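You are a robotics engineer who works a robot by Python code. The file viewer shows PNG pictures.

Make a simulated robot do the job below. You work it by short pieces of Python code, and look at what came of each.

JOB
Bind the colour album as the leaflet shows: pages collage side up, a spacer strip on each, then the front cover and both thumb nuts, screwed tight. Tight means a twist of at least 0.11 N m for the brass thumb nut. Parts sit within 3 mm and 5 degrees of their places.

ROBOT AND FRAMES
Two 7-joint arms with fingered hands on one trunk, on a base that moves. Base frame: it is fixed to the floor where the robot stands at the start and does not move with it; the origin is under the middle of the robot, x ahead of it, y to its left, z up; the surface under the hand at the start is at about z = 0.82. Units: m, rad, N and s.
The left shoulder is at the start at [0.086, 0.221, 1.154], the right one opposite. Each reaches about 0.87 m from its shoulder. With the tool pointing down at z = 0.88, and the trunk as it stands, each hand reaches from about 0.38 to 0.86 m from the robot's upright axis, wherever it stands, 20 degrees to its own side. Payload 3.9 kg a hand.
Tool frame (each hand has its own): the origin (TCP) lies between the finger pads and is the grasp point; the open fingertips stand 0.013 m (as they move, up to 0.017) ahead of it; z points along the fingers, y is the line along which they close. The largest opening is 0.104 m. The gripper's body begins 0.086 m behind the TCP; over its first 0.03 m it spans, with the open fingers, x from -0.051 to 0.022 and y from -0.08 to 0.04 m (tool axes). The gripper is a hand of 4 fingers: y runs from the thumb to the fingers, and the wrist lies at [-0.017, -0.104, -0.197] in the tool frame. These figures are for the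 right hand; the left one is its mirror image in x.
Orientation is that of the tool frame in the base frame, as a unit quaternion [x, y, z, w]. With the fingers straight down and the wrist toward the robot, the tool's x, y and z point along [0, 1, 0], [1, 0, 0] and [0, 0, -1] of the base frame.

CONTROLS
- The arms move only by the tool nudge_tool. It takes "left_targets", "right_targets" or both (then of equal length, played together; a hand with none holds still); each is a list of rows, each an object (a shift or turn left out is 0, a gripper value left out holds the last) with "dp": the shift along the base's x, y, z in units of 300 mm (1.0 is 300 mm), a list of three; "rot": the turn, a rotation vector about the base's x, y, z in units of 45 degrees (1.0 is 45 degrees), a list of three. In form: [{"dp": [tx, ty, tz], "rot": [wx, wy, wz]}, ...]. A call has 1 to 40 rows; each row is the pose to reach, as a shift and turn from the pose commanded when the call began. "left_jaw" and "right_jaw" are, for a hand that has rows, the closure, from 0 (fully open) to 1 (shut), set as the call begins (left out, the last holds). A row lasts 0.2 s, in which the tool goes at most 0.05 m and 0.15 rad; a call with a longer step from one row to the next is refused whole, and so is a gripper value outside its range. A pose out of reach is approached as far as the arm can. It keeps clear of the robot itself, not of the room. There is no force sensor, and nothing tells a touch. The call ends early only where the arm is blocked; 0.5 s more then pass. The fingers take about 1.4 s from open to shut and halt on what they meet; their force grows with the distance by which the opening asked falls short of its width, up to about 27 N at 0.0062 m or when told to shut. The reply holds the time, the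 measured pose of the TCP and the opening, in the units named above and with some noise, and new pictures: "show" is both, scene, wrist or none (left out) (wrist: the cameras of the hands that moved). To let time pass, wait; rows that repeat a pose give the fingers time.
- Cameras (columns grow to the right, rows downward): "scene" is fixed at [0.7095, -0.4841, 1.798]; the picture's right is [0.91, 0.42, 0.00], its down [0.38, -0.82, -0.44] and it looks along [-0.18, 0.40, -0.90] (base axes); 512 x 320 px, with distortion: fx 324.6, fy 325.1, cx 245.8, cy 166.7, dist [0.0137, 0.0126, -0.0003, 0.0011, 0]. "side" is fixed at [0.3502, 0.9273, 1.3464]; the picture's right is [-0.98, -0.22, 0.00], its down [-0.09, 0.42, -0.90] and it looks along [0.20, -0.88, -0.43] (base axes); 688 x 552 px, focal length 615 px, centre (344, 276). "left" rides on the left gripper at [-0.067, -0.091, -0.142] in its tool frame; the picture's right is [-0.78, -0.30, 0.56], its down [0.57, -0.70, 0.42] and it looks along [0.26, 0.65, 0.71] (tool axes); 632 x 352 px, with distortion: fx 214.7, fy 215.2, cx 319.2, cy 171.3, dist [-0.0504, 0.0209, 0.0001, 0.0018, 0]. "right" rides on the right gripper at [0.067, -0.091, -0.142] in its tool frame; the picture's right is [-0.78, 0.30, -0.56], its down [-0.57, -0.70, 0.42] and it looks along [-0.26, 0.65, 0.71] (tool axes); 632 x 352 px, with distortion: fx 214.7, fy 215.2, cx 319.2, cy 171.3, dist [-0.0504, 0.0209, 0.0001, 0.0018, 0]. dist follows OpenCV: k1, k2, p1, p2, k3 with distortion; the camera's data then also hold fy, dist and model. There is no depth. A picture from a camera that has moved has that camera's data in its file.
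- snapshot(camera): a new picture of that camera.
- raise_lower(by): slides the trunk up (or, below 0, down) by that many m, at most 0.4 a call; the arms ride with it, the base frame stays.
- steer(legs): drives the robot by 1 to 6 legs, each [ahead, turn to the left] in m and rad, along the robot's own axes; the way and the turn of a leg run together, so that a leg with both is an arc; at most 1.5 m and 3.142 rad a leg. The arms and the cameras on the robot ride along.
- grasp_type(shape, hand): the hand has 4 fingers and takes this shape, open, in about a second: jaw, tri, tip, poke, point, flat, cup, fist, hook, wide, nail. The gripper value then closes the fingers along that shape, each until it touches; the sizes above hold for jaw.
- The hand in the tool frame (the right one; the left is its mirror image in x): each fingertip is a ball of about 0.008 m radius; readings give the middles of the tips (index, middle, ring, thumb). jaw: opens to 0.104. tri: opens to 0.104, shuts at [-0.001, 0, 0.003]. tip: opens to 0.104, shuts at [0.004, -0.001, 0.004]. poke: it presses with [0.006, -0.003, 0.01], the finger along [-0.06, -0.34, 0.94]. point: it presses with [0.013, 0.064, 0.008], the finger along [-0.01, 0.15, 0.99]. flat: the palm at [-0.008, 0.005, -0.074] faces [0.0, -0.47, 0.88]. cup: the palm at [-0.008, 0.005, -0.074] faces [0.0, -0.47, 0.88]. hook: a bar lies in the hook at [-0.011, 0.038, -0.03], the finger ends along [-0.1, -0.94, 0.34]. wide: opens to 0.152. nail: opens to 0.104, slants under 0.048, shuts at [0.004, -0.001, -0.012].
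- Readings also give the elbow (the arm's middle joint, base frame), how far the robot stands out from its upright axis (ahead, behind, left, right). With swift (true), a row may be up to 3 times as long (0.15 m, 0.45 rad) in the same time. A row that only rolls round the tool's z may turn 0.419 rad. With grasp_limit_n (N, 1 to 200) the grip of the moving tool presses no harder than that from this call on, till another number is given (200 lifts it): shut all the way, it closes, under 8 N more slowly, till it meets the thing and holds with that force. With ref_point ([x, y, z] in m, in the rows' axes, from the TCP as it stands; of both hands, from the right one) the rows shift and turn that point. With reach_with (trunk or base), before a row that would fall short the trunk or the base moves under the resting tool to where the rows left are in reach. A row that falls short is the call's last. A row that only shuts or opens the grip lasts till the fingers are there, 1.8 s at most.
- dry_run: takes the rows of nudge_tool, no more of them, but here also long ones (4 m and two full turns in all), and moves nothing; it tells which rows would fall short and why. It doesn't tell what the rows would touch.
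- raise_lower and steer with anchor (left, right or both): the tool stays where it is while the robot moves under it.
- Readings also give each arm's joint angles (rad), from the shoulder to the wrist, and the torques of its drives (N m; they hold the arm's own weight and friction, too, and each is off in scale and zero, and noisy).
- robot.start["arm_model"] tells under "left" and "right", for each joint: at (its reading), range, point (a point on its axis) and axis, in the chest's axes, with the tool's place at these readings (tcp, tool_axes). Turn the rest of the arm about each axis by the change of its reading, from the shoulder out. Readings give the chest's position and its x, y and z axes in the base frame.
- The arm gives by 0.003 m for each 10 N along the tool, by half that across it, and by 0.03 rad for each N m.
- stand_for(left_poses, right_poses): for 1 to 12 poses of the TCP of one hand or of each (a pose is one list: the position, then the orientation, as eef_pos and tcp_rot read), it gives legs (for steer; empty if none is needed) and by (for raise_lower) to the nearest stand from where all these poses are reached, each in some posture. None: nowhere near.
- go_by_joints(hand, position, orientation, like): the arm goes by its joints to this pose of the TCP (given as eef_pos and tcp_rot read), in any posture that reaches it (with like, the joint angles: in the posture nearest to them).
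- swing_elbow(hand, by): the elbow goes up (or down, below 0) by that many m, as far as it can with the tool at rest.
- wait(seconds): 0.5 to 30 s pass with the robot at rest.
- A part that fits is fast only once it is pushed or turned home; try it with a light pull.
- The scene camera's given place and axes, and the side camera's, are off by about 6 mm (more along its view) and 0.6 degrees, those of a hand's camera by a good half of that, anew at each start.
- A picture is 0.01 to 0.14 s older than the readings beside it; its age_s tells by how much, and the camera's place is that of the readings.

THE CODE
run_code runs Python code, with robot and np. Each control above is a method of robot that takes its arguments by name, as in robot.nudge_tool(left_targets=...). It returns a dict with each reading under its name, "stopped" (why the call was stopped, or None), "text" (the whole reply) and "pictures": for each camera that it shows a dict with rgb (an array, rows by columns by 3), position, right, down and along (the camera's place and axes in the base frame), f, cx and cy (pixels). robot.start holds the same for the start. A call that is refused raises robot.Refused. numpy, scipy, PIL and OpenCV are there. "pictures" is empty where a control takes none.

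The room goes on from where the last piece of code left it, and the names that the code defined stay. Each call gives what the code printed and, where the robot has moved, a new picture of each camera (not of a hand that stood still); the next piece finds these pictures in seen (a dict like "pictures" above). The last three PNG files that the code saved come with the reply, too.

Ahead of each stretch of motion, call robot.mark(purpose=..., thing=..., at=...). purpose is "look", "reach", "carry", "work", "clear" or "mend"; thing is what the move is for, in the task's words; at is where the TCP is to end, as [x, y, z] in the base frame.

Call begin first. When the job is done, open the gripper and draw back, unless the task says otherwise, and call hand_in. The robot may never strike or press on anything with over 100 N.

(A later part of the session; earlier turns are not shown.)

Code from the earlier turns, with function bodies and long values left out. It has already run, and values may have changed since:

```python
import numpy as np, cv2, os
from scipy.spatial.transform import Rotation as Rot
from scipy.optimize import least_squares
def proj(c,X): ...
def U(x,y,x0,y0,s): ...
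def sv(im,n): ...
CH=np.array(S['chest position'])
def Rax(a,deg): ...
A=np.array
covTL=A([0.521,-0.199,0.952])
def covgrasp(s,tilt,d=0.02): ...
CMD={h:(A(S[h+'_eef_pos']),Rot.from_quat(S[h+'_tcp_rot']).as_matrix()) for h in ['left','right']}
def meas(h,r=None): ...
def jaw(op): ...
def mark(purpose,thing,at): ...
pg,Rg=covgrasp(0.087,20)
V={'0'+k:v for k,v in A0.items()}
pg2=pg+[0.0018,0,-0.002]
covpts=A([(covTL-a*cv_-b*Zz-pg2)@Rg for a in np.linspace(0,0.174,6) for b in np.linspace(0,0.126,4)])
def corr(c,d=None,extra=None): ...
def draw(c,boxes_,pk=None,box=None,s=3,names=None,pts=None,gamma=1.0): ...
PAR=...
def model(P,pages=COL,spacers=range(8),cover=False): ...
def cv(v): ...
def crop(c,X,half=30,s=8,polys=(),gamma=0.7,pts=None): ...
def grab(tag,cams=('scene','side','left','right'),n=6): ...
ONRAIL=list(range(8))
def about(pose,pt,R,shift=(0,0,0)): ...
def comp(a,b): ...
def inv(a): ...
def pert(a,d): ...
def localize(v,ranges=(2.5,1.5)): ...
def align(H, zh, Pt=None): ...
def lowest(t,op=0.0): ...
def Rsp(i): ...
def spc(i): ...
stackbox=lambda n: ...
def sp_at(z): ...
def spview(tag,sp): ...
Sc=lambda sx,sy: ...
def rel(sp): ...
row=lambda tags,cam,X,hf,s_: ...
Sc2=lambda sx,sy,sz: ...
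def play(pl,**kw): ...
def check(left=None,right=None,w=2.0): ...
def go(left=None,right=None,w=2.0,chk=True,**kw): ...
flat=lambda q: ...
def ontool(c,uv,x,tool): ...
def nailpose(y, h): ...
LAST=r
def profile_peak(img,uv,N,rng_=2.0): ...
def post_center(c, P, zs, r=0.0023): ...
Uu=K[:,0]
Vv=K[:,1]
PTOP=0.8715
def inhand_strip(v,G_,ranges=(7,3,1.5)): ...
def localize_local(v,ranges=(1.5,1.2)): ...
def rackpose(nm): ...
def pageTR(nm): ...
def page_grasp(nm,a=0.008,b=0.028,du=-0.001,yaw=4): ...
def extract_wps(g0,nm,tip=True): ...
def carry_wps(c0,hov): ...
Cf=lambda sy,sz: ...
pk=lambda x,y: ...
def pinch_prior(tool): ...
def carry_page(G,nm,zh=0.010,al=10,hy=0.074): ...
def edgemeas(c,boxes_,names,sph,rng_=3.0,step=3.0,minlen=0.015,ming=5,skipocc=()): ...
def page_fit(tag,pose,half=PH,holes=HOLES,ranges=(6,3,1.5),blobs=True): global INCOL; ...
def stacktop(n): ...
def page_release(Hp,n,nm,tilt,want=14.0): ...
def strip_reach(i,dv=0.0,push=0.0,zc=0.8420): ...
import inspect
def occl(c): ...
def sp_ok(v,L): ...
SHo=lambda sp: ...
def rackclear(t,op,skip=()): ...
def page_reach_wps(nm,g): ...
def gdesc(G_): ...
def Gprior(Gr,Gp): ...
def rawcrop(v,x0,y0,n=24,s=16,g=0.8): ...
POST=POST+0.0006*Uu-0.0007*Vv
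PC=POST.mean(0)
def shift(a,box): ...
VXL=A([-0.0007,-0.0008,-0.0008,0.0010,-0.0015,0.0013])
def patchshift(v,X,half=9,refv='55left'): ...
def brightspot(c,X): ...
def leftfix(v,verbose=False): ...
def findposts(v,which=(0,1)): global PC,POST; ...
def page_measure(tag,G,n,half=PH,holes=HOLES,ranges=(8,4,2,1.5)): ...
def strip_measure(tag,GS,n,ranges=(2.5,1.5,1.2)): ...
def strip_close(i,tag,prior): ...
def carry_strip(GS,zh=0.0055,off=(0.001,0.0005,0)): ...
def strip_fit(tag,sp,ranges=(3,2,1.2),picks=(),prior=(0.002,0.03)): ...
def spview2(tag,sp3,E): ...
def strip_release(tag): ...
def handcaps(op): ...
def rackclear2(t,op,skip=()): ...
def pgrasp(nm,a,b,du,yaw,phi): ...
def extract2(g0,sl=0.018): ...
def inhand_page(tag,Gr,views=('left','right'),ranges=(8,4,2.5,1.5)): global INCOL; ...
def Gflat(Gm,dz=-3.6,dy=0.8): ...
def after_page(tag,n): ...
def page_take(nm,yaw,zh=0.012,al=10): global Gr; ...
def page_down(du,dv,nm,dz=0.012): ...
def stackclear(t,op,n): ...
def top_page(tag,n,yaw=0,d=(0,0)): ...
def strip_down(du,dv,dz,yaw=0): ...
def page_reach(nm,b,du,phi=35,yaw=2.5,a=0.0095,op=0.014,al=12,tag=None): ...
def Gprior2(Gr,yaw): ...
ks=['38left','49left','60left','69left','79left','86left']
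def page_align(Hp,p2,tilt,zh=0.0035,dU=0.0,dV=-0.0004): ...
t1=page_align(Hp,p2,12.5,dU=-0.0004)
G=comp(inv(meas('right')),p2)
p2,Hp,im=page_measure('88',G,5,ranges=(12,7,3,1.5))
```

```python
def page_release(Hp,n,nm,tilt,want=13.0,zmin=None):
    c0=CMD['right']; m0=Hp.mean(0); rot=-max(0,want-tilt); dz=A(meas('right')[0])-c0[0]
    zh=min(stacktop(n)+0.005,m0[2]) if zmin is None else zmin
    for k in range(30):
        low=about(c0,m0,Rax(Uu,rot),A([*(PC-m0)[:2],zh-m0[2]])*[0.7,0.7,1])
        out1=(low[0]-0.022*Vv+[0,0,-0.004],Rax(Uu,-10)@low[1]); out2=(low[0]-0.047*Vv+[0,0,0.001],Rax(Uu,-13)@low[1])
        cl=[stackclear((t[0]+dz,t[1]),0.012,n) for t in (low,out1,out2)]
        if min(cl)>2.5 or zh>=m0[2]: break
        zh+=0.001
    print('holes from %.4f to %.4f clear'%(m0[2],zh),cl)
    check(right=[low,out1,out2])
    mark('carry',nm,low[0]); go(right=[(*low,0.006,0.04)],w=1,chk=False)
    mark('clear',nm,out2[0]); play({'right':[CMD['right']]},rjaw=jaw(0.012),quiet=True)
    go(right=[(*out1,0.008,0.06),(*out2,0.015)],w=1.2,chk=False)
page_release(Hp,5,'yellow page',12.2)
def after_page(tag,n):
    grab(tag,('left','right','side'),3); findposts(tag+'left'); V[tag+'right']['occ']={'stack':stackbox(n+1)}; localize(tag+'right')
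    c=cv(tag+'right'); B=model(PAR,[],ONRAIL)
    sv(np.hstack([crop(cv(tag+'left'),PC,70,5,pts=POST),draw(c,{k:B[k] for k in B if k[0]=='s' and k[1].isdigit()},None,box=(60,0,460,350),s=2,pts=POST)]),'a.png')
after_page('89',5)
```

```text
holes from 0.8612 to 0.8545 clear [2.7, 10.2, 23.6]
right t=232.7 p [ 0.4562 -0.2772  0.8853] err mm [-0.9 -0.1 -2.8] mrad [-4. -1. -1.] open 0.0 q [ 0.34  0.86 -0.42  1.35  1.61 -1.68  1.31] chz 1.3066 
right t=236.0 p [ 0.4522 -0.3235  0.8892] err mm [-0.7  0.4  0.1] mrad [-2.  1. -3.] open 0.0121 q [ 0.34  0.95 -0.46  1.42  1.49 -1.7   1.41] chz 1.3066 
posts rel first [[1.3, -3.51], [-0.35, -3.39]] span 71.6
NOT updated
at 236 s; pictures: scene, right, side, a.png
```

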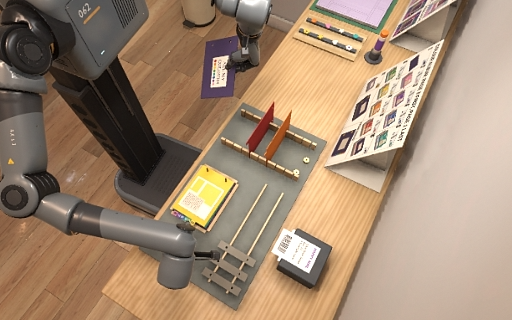

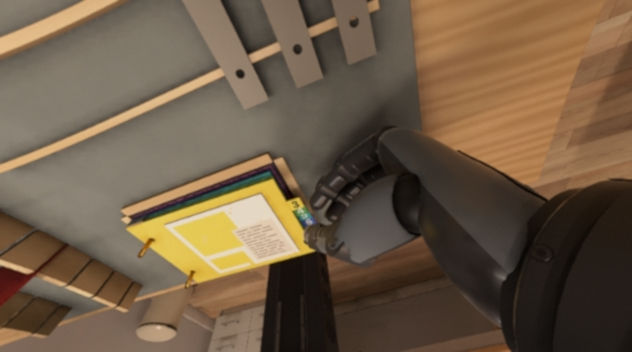

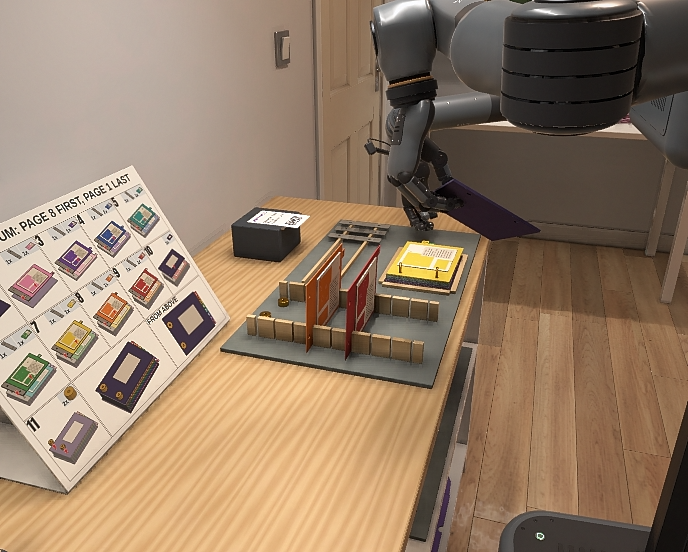

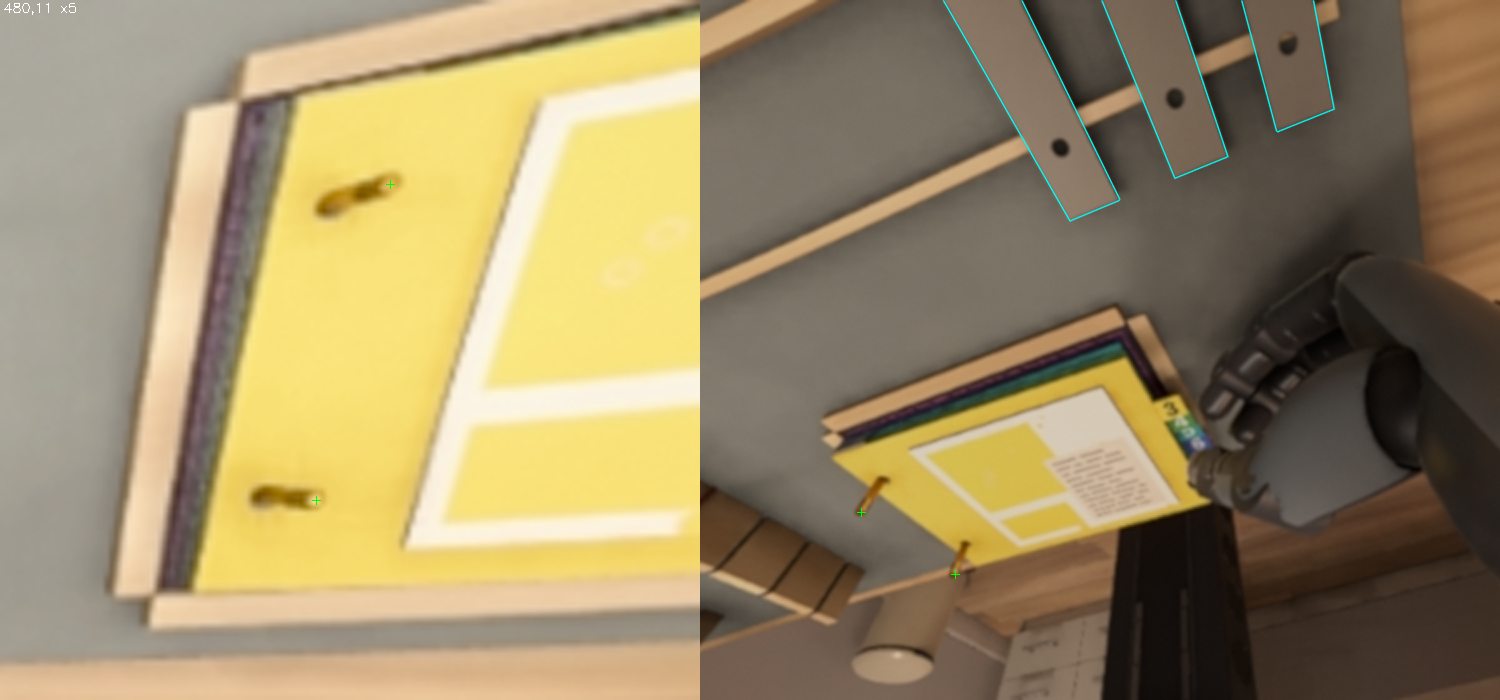

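```python
ks=['38left','79left','88left','89left']
sv(np.vstack([np.hstack([cv2.resize(V[k]['rgb'][130:320,190:430],None,fx=3,fy=3,interpolation=cv2.INTER_CUBIC) for k in kk]) for kk in (ks[:2],ks[2:])]),'a.png')
ks=['43side','69side','84side','89side']
sv(np.vstack([np.hstack([(255*(cv2.resize(V[k]['rgb'][130:260,385:550],None,fx=4,fy=4,interpolation=cv2.INTER_CUBIC)/255.)**0.6).astype(np.uint8) for k in kk]) for kk in (ks[:2],ks[2:])]),'b.png')
for k in ('38left','60left','79left','86left','88left','89left'): print(k,V[k]['rd']['t'],V[k]['rd']['left_opening'],V[k]['rd']['left_fingertips'])
```

```text
38left 98.3 0.0 [[-0.0071, 0.0068, 0.0036], [0.0109, 0.0062, 0.0026], [0.0299, 0.0045, 0.0001], [-0.0001, -0.0083, 0.003]]
60left 149.4 0.0 [[-0.0065, 0.0065, 0.0043], [0.0109, 0.0062, 0.0026], [0.0303, 0.0046, -0.0002], [0.0001, -0.0089, 0.0039]]
79left 204.1 0.0 [[-0.0079, 0.0031, 0.0025], [0.0106, 0.0044, 0.003], [0.0295, 0.0051, -0.0004], [-0.0008, -0.0062, 0.0017]]
86left 229.4 0.0 [[-0.007, 0.004, 0.0042], [0.0108, 0.0056, 0.0021], [0.0303, 0.0064, -0.0001], [-0.0005, -0.0054, 0.003]]
88left 231.6 0.0 [[-0.007, 0.004, 0.0042], [0.0108, 0.0056, 0.0021], [0.0303, 0.0064, -0.0001], [-0.0005, -0.0054, 0.003]]
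89left 236.0 0.0 [[-0.0071, 0.0054, 0.0035], [0.0115, 0.0035, 0.0032], [0.0294, 0.0036, 0.0001], [0.0, -0.0039, 0.0018]]
at 236 s; pictures: a.png, b.png
```

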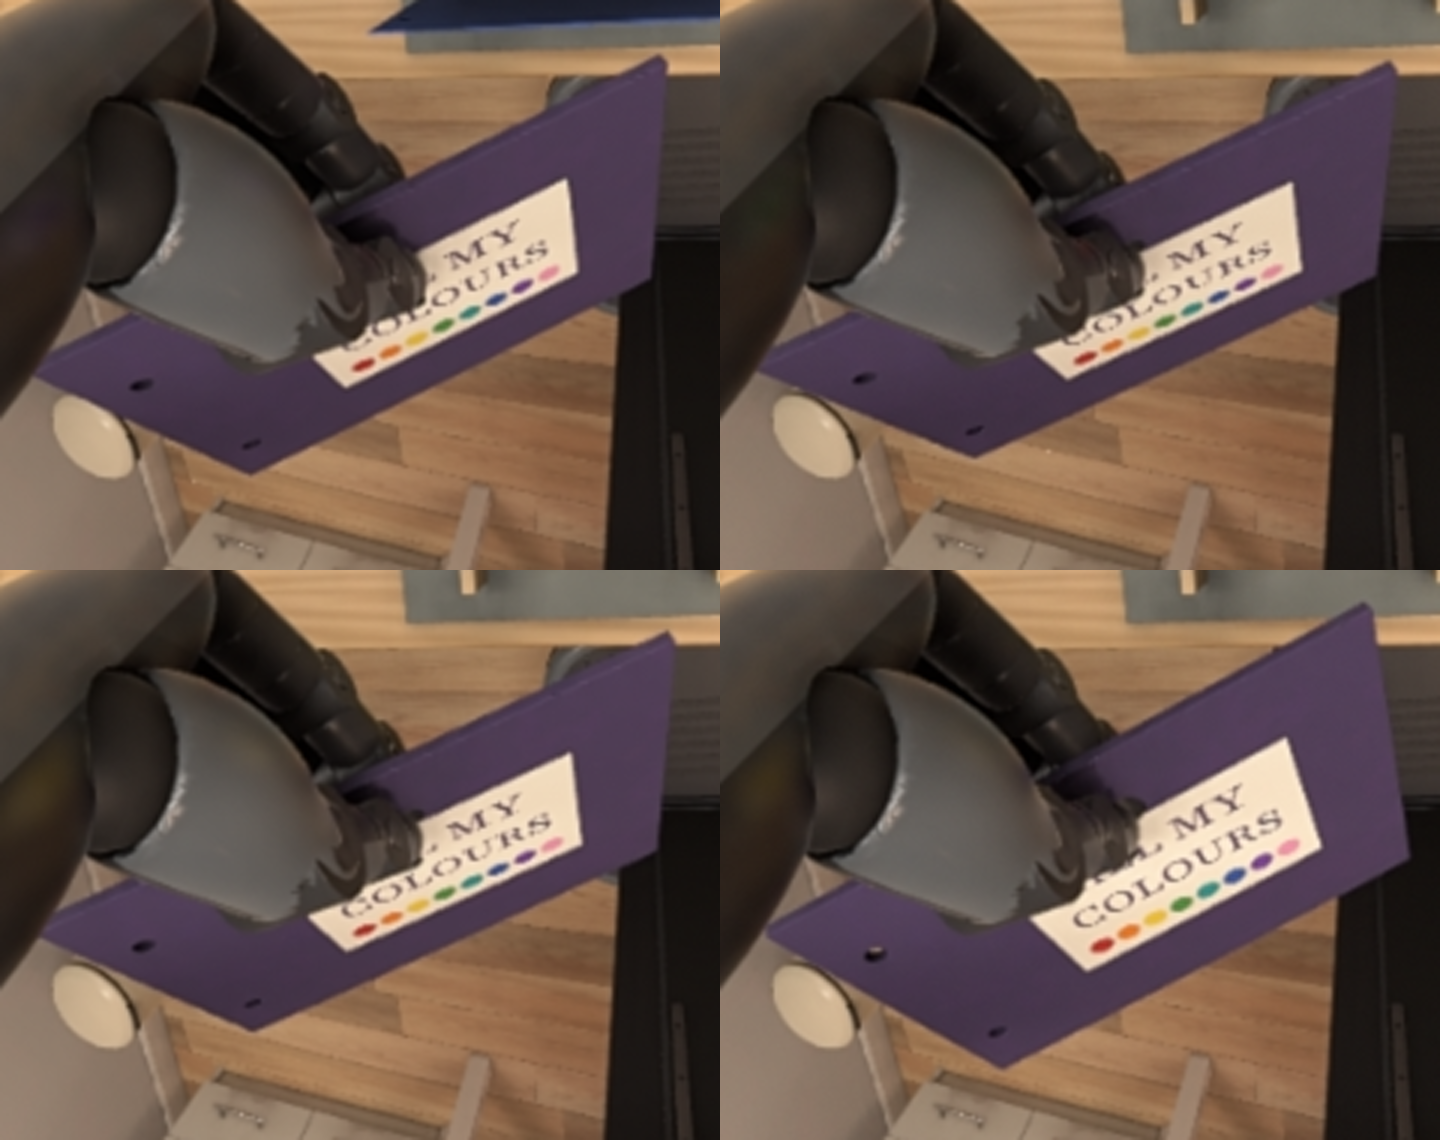

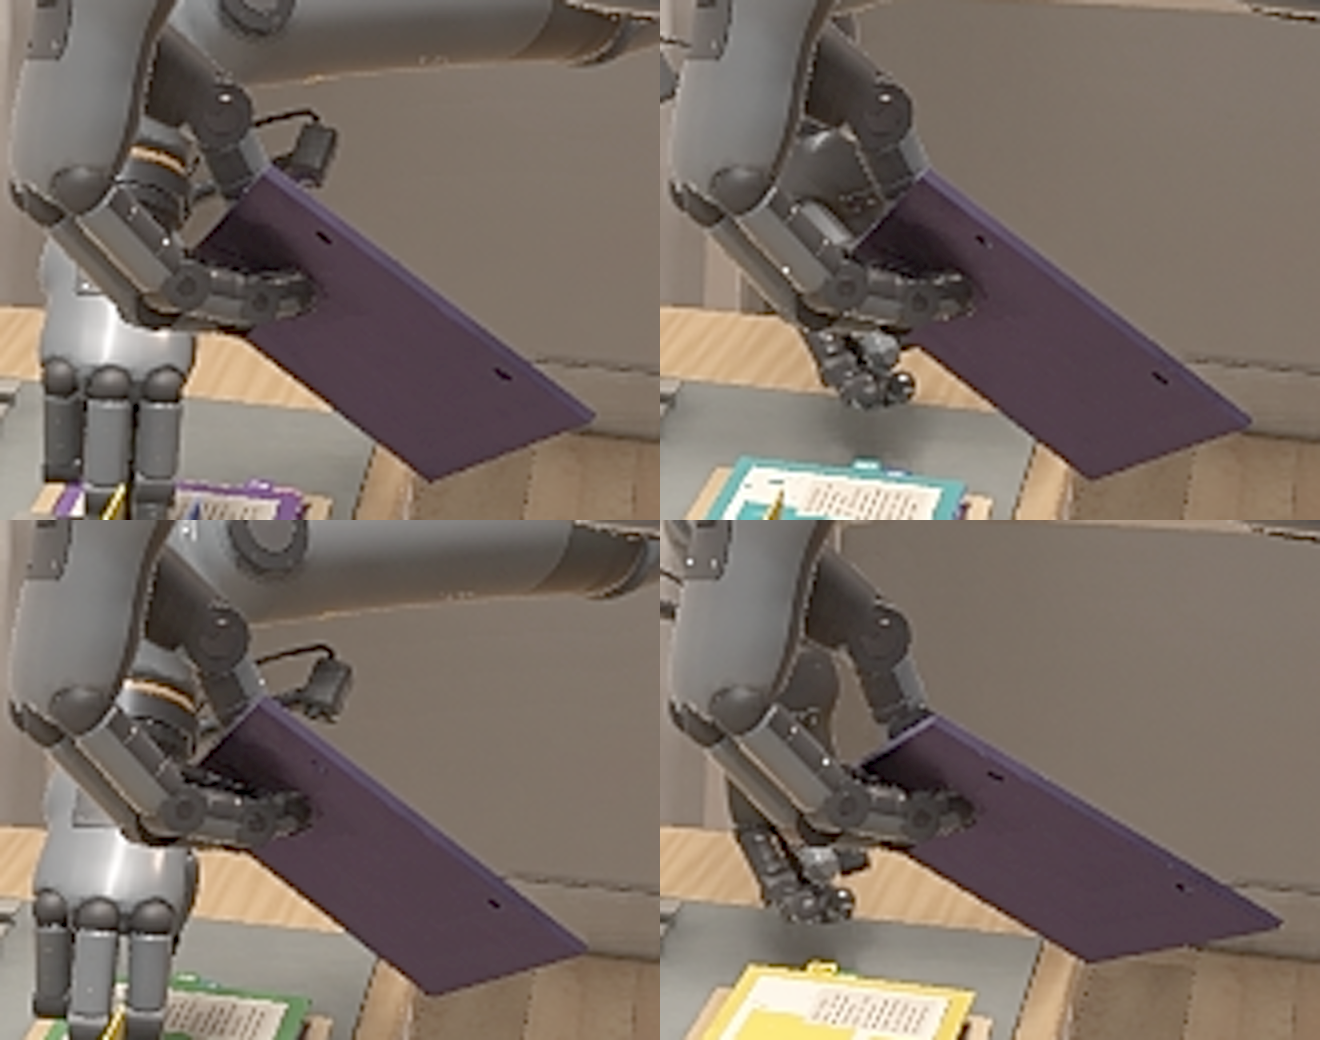

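```python
seen_t=set()
for k,v in V.items():
    r=v['rd']
    if r['t'] in seen_t or r['t']<20: continue
    seen_t.add(r['t']); T=A(r['left_fingertips'])*1e3
    print(k,r['t'],r['left_opening'],'y',T[:,1].round(1),'z',T[:,2].round(1),'ropen',r['right_opening'])
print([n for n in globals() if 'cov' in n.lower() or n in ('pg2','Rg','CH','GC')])
print(LAST['text'])
```

```text
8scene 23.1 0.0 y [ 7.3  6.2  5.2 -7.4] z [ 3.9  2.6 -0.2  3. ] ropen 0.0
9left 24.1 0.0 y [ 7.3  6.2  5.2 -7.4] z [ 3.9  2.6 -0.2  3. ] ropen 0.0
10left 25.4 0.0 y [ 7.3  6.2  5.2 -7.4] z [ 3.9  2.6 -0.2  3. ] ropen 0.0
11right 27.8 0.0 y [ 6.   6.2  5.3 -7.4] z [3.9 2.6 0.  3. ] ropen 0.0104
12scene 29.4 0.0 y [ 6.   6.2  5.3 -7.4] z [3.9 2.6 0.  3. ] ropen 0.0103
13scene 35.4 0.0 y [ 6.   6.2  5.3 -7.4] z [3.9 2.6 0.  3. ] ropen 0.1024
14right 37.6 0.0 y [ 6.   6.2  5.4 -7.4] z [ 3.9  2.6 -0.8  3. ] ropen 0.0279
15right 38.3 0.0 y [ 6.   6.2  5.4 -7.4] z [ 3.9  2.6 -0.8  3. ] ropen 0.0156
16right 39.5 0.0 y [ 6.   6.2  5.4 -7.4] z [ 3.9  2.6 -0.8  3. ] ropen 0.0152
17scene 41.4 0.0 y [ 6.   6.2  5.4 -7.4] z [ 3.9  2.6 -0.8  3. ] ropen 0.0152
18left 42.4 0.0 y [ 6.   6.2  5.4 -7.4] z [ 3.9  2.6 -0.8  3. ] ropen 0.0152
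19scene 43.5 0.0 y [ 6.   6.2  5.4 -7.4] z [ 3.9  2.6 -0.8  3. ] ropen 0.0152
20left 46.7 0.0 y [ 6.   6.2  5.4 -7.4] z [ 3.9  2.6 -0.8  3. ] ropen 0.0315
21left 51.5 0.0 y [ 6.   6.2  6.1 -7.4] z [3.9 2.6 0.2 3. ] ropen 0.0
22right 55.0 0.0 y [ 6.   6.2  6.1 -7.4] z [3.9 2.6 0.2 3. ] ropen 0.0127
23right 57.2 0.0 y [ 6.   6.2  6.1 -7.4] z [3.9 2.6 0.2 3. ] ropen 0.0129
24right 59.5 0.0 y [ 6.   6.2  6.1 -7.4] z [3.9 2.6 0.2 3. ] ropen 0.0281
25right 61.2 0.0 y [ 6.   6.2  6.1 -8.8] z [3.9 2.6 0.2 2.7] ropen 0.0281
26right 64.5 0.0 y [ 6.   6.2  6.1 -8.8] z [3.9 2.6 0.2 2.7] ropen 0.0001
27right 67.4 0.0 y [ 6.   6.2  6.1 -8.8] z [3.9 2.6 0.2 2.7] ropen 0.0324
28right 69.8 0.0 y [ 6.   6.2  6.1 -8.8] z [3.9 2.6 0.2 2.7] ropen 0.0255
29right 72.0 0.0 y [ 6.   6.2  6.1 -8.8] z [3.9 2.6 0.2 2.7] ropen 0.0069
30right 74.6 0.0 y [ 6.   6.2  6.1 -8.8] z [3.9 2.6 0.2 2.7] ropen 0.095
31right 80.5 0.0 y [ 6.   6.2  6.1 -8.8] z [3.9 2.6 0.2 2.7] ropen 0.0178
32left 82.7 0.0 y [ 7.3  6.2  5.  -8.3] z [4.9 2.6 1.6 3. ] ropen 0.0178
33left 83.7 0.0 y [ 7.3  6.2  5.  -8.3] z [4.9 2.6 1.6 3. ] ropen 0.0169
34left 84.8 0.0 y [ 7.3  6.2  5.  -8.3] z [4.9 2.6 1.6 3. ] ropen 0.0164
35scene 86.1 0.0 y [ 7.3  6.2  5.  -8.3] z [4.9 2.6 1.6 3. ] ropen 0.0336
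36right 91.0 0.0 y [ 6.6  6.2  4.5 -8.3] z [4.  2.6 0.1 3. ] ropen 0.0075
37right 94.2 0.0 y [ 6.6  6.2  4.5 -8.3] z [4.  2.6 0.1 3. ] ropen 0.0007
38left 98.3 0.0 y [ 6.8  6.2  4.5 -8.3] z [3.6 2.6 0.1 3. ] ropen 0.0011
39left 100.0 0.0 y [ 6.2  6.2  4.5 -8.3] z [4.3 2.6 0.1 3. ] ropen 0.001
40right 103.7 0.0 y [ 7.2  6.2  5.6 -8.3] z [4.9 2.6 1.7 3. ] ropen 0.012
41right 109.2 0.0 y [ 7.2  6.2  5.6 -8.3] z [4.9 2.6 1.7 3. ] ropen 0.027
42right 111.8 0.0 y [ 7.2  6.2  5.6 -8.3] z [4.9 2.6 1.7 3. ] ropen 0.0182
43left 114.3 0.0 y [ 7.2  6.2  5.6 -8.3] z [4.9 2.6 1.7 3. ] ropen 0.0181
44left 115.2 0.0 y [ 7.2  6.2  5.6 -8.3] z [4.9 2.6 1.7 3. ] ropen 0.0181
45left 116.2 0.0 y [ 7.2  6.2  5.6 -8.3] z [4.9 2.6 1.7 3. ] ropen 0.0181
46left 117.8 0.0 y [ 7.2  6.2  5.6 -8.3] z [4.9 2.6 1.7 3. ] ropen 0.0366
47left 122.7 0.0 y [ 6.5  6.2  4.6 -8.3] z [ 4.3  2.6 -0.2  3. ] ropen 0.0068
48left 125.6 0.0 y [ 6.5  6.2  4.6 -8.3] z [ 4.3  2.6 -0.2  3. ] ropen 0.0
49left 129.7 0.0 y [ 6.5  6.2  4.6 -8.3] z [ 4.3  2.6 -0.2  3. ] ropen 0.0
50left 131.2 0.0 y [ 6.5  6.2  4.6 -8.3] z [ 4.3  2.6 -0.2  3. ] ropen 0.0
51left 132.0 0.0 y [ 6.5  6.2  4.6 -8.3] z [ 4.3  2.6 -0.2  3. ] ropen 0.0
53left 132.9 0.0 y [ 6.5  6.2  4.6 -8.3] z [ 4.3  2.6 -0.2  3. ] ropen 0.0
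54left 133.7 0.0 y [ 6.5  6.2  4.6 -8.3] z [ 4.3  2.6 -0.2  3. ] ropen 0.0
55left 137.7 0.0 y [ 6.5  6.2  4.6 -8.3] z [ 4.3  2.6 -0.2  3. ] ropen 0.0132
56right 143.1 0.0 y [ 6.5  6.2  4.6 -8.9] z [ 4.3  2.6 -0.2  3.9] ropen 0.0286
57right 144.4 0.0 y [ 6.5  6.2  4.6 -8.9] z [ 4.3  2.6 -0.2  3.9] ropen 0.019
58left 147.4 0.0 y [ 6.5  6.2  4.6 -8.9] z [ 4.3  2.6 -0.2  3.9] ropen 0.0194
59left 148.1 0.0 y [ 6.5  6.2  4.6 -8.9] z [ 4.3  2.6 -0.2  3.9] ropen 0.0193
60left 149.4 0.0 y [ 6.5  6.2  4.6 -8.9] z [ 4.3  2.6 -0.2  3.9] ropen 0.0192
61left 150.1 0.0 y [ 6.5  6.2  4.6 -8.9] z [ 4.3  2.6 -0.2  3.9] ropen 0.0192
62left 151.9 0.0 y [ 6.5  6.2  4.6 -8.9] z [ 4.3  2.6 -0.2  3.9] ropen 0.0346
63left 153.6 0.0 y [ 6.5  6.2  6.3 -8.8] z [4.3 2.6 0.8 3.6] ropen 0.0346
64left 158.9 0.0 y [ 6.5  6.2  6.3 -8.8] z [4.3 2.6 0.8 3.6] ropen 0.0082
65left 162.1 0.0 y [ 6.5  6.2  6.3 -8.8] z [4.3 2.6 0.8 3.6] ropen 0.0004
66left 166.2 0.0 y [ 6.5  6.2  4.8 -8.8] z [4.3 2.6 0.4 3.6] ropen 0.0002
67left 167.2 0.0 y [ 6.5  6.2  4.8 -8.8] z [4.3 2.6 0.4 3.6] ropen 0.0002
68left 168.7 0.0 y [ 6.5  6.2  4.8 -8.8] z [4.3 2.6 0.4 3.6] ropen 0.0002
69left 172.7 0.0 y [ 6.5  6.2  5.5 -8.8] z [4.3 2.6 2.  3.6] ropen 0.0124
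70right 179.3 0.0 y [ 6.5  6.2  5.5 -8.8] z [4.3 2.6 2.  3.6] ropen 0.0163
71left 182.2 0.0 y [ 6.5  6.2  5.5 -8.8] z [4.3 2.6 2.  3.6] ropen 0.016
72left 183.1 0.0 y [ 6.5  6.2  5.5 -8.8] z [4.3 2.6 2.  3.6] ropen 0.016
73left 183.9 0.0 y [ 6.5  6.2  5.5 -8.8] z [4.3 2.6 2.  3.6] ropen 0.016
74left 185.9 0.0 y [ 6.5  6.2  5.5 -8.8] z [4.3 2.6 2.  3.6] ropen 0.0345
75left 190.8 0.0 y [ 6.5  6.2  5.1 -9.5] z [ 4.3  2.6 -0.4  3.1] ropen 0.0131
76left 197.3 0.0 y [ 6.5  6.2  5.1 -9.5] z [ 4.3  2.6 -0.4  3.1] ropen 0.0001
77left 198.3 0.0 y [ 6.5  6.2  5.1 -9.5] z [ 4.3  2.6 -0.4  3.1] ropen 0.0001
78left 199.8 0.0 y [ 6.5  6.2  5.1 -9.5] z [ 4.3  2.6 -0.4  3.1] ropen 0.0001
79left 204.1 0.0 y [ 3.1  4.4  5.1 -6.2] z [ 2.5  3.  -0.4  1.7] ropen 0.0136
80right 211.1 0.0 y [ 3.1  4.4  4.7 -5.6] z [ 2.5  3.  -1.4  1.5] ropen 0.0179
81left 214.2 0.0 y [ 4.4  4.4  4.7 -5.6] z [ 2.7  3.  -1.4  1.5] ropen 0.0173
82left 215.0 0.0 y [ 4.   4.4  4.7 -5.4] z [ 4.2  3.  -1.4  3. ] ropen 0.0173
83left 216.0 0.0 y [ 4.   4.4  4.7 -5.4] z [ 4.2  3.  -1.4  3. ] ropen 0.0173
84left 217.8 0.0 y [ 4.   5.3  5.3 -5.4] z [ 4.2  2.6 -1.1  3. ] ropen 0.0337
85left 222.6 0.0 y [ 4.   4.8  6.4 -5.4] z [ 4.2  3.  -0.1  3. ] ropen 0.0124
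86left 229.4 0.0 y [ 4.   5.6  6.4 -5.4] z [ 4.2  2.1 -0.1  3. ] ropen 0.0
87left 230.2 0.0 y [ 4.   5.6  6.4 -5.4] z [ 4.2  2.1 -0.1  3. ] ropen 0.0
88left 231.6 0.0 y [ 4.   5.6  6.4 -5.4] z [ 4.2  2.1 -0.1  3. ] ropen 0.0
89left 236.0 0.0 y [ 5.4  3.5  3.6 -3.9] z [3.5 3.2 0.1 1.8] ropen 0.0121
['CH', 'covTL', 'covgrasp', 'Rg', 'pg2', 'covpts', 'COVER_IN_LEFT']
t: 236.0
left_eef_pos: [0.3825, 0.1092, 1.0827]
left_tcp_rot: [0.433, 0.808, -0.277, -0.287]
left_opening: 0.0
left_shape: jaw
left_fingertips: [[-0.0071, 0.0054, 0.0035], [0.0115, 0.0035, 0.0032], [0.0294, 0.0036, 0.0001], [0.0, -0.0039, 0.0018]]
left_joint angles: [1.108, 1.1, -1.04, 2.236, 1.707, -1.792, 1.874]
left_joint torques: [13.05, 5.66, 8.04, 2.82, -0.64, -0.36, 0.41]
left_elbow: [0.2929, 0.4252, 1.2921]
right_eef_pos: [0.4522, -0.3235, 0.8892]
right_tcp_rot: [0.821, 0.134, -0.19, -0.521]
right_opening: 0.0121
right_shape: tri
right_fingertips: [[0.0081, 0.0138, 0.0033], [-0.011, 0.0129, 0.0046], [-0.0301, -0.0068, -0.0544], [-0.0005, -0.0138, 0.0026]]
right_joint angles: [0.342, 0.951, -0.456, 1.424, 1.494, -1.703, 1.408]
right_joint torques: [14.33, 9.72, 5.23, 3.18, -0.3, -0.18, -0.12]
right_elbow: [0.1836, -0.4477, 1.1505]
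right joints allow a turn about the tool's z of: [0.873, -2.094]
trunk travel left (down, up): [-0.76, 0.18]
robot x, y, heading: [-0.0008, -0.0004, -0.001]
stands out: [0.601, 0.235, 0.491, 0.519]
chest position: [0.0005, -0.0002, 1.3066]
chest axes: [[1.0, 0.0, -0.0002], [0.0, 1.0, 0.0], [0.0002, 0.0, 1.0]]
at 236 s; pictures: none, as the robot has not moved
```

```python
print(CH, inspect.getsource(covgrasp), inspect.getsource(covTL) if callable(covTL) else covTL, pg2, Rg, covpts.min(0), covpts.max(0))
def cover_from_corners(v,pix):
    c=corr(V[v],None,VXL); tool=V[v]['tool']
    # label side is -x of the cover; +y = spine, +z = top
    L=A([[-1,-1,1],[-1,-1,-1],[-1,1,-1],[-1,1,1]])*CH
    R0=np.c_[[0,1,0],[0,0,0],[0,0,-1.]]; R0[:,1]=np.cross(R0[:,2],R0[:,0])
    p0=comp(tool,(A([0,0,0.035]),R0))
    f=lambda d:(proj(c,pert(p0,d)[0]+L@pert(p0,d)[1].T)-A(pix)).ravel()
    s=least_squares(f,np.zeros(6),x_scale=[0.001]*3+[0.01]*3); g=comp(inv(tool),pert(p0,s.x))
    T=(A(V[v]['rd']['left_fingertips'])-g[0])@g[1]
    print(v,'res',np.abs(s.fun).max().round(1),'rot',np.degrees(Rot.from_matrix(g[1]@R0.T).as_rotvec()).round(1),'tips (x, y, depth)',(np.c_[T[:,0],T[:,1],CH[2]-T[:,2]]*1e3).round(1).tolist())
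    return g
tile=lambda pts,ox,oy:[U(x-ox,y-oy,190,130,3) for x,y in pts]
gC38=cover_from_corners('38left',tile([(667,63),(651,278),(252,474),(35,376)],0,0))
gC88=cover_from_corners('88left',tile([(676,640),(657,850),(254,1031),(40,930)],0,570))
gC89=cover_from_corners('89left',tile([(1373,612),(1410,857),(1003,1068),(768,937)],720,570))
```

```text
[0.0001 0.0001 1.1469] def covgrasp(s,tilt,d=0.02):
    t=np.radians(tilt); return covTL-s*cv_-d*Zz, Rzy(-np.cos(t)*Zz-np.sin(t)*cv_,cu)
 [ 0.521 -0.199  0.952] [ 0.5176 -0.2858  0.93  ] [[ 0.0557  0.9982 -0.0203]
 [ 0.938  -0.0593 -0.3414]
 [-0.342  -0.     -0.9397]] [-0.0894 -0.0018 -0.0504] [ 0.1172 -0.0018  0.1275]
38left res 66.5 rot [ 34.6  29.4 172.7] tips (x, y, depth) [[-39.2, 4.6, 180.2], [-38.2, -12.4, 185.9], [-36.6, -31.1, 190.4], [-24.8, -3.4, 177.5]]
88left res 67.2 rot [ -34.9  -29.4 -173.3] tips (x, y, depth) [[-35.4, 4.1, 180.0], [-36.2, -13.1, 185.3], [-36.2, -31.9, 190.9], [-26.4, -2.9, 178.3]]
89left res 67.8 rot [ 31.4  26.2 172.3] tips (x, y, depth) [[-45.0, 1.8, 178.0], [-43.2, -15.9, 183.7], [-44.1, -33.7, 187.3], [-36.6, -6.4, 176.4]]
at 236 s; pictures: none, as the robot has not moved
```

```python
CVH=A([0.002,0.088,0.063])
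def cover_from_corners(v,pix):
    c=corr(V[v],None,VXL); tool=V[v]['tool']
    L=A([[-1,-1,1],[-1,-1,-1],[-1,1,-1],[-1,1,1]])*CVH
    R0=np.c_[[0,1,0],[0,0,0],[0,0,-1.]]; R0[:,1]=np.cross(R0[:,2],R0[:,0]); R0=Rax(A([0,1.,0]),20)@R0
    best=None
    for ang in (0,-40):
        p0=comp(tool,(A([0,0,0.035]),Rax(A([0,1.,0]),ang)@R0))
        f=lambda d:(proj(c,pert(p0,d)[0]+L@pert(p0,d)[1].T)-A(pix)).ravel()
        s=least_squares(f,np.zeros(6),x_scale=[0.001]*3+[0.01]*3)
        if best is None or s.cost<best[0].cost: best=(s,pert(p0,s.x))
    s,pose=best; g=comp(inv(tool),pose)
    T=(A(V[v]['rd']['left_fingertips'])-g[0])@g[1]
    print(v,'res',np.abs(s.fun).max().round(1),'normal in tool',g[1][:,0].round(3),'tips (x, y, depth)',(np.c_[T[:,0],T[:,1],CVH[2]-T[:,2]]*1e3).round(1).tolist(),'\n  world normal',pose[1][:,0].round(2),'up',pose[1][:,2].round(2),'centre',pose[0].round(3))
    return g
gC38=cover_from_corners('38left',tile([(667,63),(651,278),(252,474),(35,376)],0,0))
gC88=cover_from_corners('88left',tile([(676,640),(657,850),(254,1031),(40,930)],0,570))
gC89=cover_from_corners('89left',tile([(1373,612),(1410,857),(1003,1068),(768,937)],720,570))
sv(np.hstack([draw(corr(V[k],None,VXL),{'c':(*comp(V[k]['tool'],g_),CVH)},None,box=(190,130,430,320),s=3) for k,g_ in (('88left',gC88),('89left',gC89))]),'a.png')
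sv(draw(cv('89side'),{'c':(*comp(V['89left']['tool'],gC89),CVH)},None,box=(385,130,550,260),s=6,gamma=0.6),'b.png')
sv(V['0scene']['rgb'] if '0scene' in V else robot.start['pictures']['scene']['rgb'],'c.png')
```

```text
38left res 0.5 normal in tool [0.059 0.998 0.006] tips (x, y, depth) [[3.6, -8.4, 25.4], [4.1, 8.9, 30.4], [3.5, 27.8, 34.3], [-11.1, -0.8, 27.5]] 
  world normal [ 0.51  0.52 -0.68] up [ 0.83 -0.09  0.55] centre [0.351 0.116 1.06 ]
88left res 0.4 normal in tool [0.018 1.    0.012] tips (x, y, depth) [[0.1, -9.9, 25.7], [2.0, 7.6, 29.5], [3.1, 26.7, 33.8], [-9.2, -3.3, 26.9]] 
  world normal [ 0.52  0.48 -0.7 ] up [ 0.83 -0.08  0.56] centre [0.352 0.116 1.059]
89left res 0.3 normal in tool [0.081 0.988 0.134] tips (x, y, depth) [[1.1, -10.4, 25.9], [0.7, 7.7, 30.6], [1.9, 25.7, 32.1], [-7.7, -2.7, 27.5]] 
  world normal [ 0.4   0.51 -0.76] up [0.87 0.05 0.49] centre [0.351 0.112 1.062]
at 236 s; pictures: a.png, b.png, c.png
```

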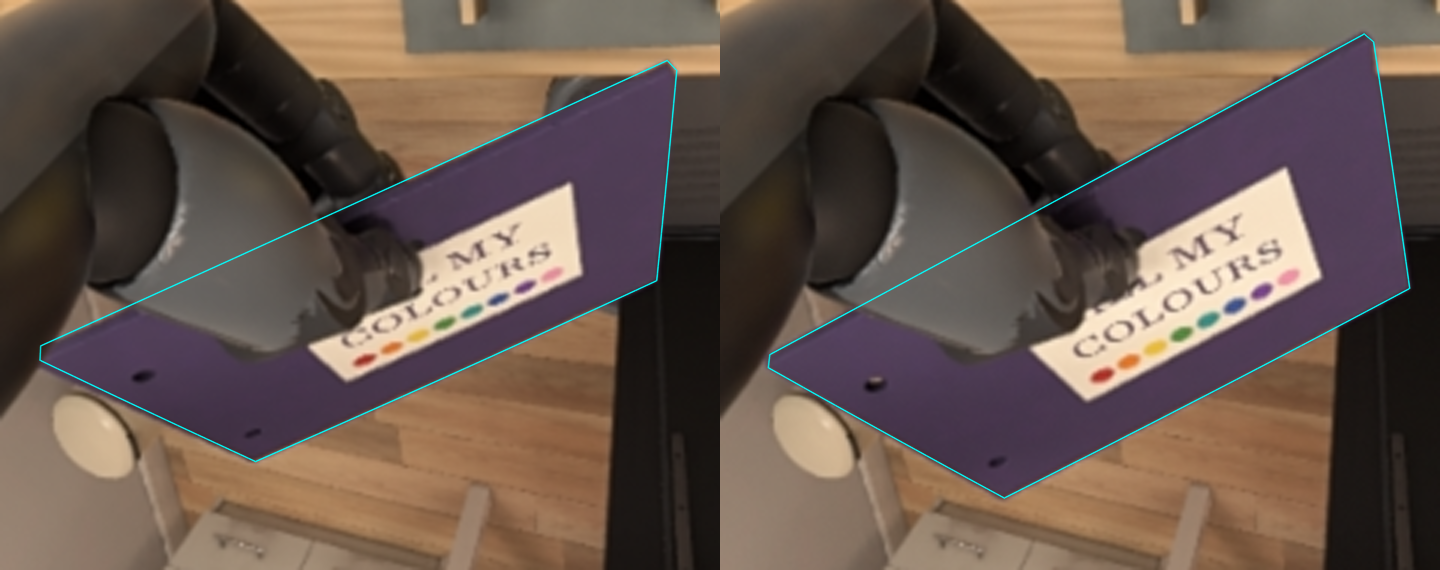

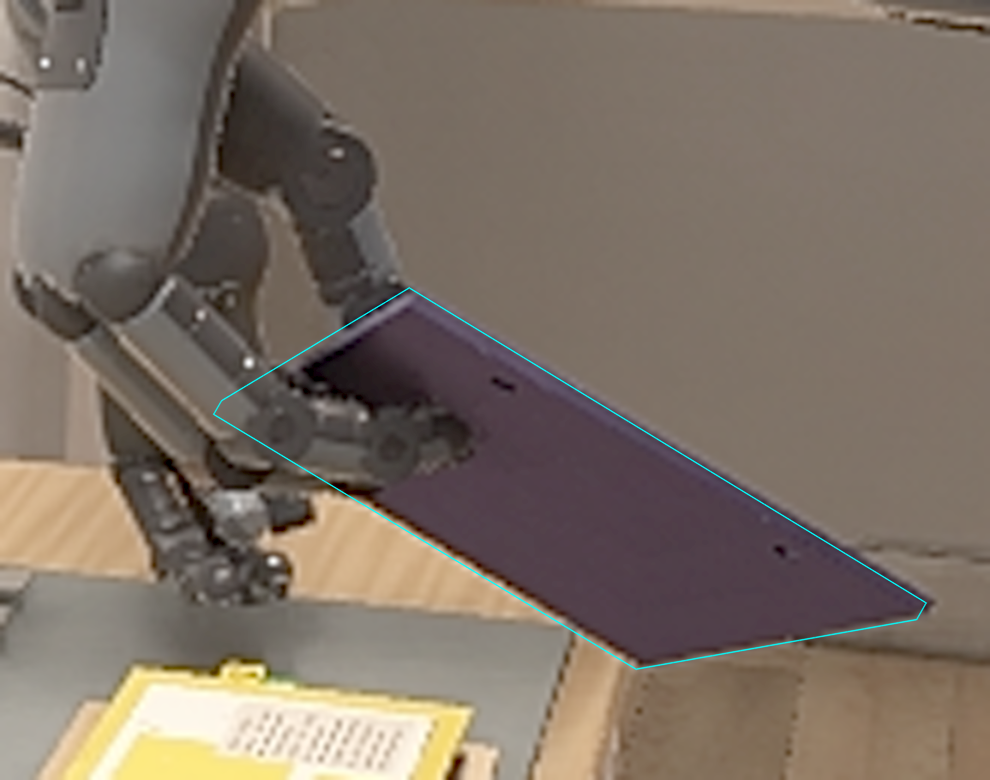

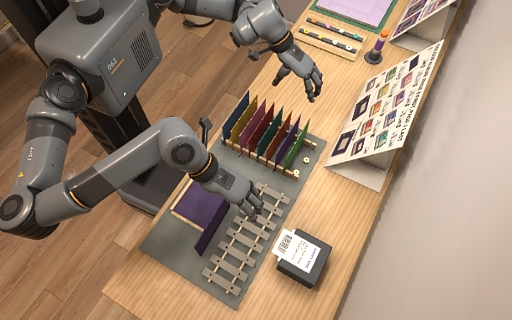

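```python
grab('90',('left','side','scene'),10)
def z(v,box,s,g=0.55): x0,y0,x1,y1=box; return (255*(cv2.resize(V[v]['rgb'][y0:y1,x0:x1],None,fx=s,fy=s,interpolation=cv2.INTER_CUBIC)/255.)**g).astype(np.uint8)
sv(np.vstack([np.hstack([z(k,(280,170,360,250),7) for k in ('69left','88left','90left')]),np.hstack([z(k,(420,165,476,221),10) for k in ('69side','84side','90side')])]),'a.png')
```

```text
at 236 s; pictures: a.png
```

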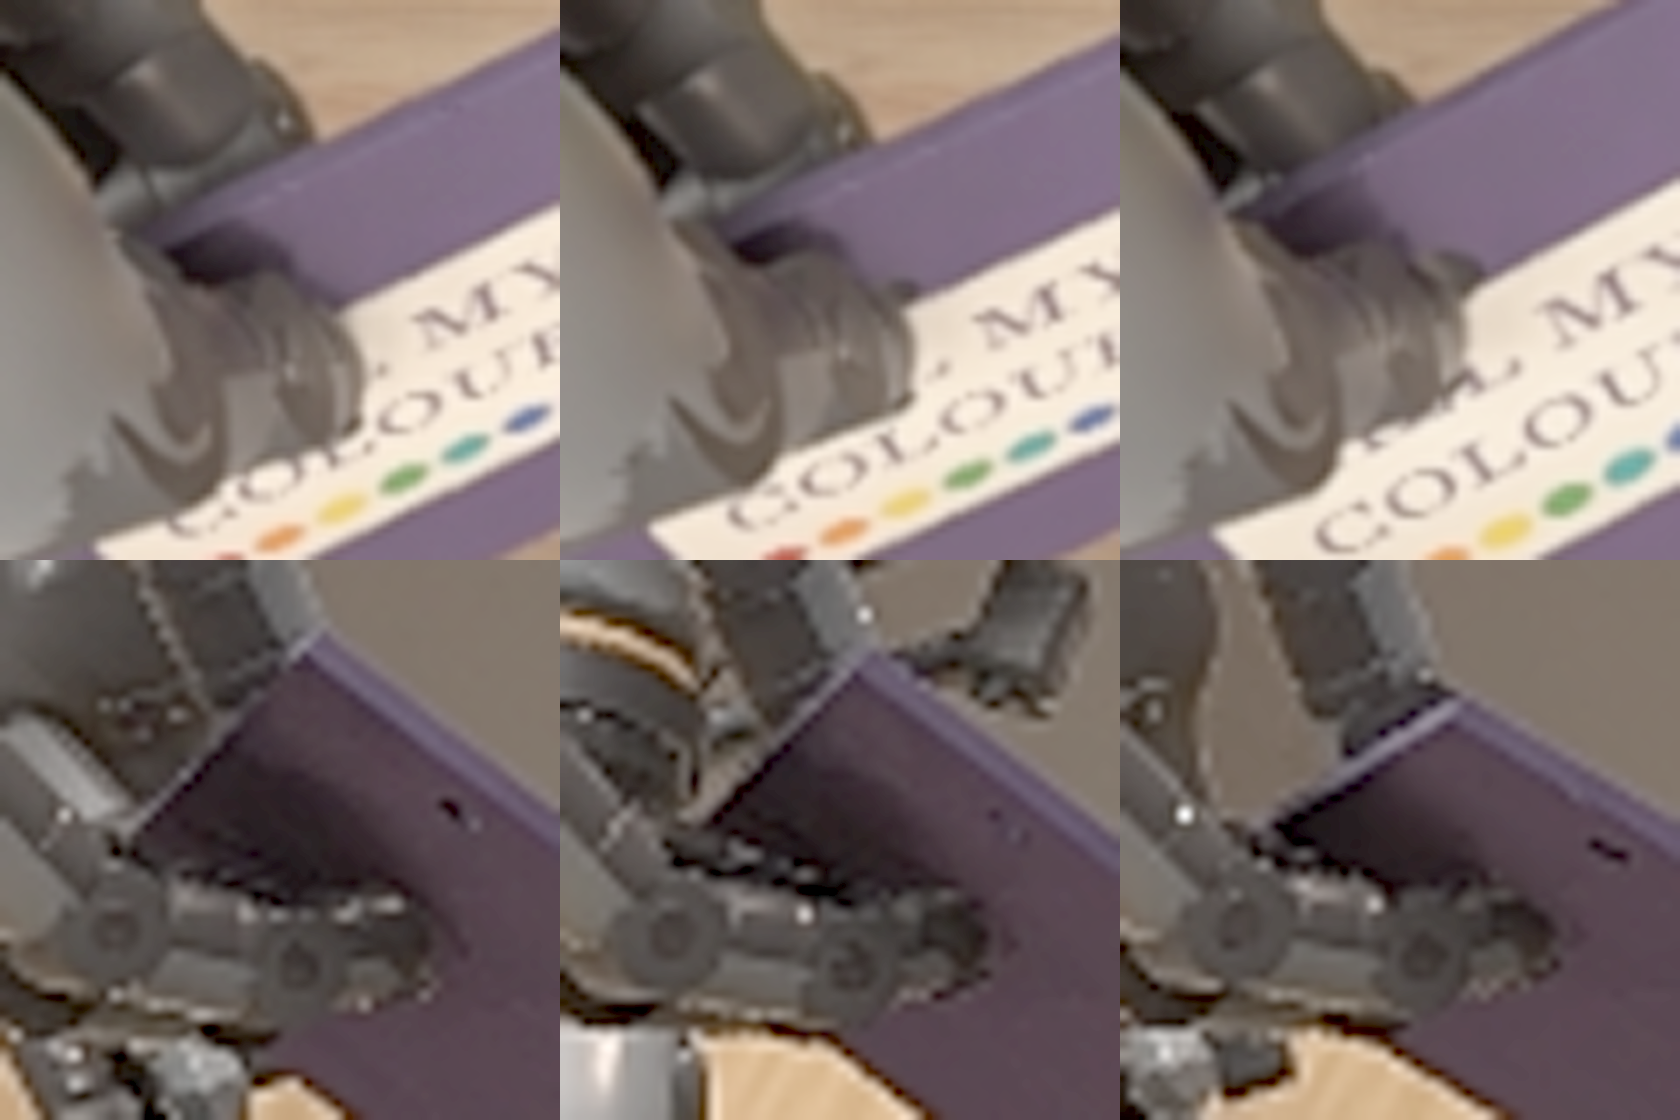

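```python
mark('mend','front cover',CMD['left'][0])
play({'left':[CMD['left']]*2},grasp_limit_n=10)
print(LAST['left_fingertips'],LAST['left_opening'])
grab('91',('left','side'),6)
sv(np.vstack([np.hstack([z(k,(280,170,360,250),7) for k in ('69left','90left','91left')]),np.hstack([z(k,(420,165,476,221),10) for k in ('69side','90side','91side')])]),'a.png')
```

```text
left t=236.9 p [0.3825 0.1091 1.0827] err mm [-2.5 -0.9  0.7] mrad [ 1.  2. -1.] open 0.0 q [ 1.11  1.1  -1.04  2.24  1.71 -1.79  1.87] chz 1.3066 
[[-0.0065, 0.0041, 0.0045], [0.0115, 0.0035, 0.0032], [0.0294, 0.0036, 0.0001], [-0.0001, -0.0063, 0.0019]] 0.0
at 237 s; pictures: scene, side, a.png
```

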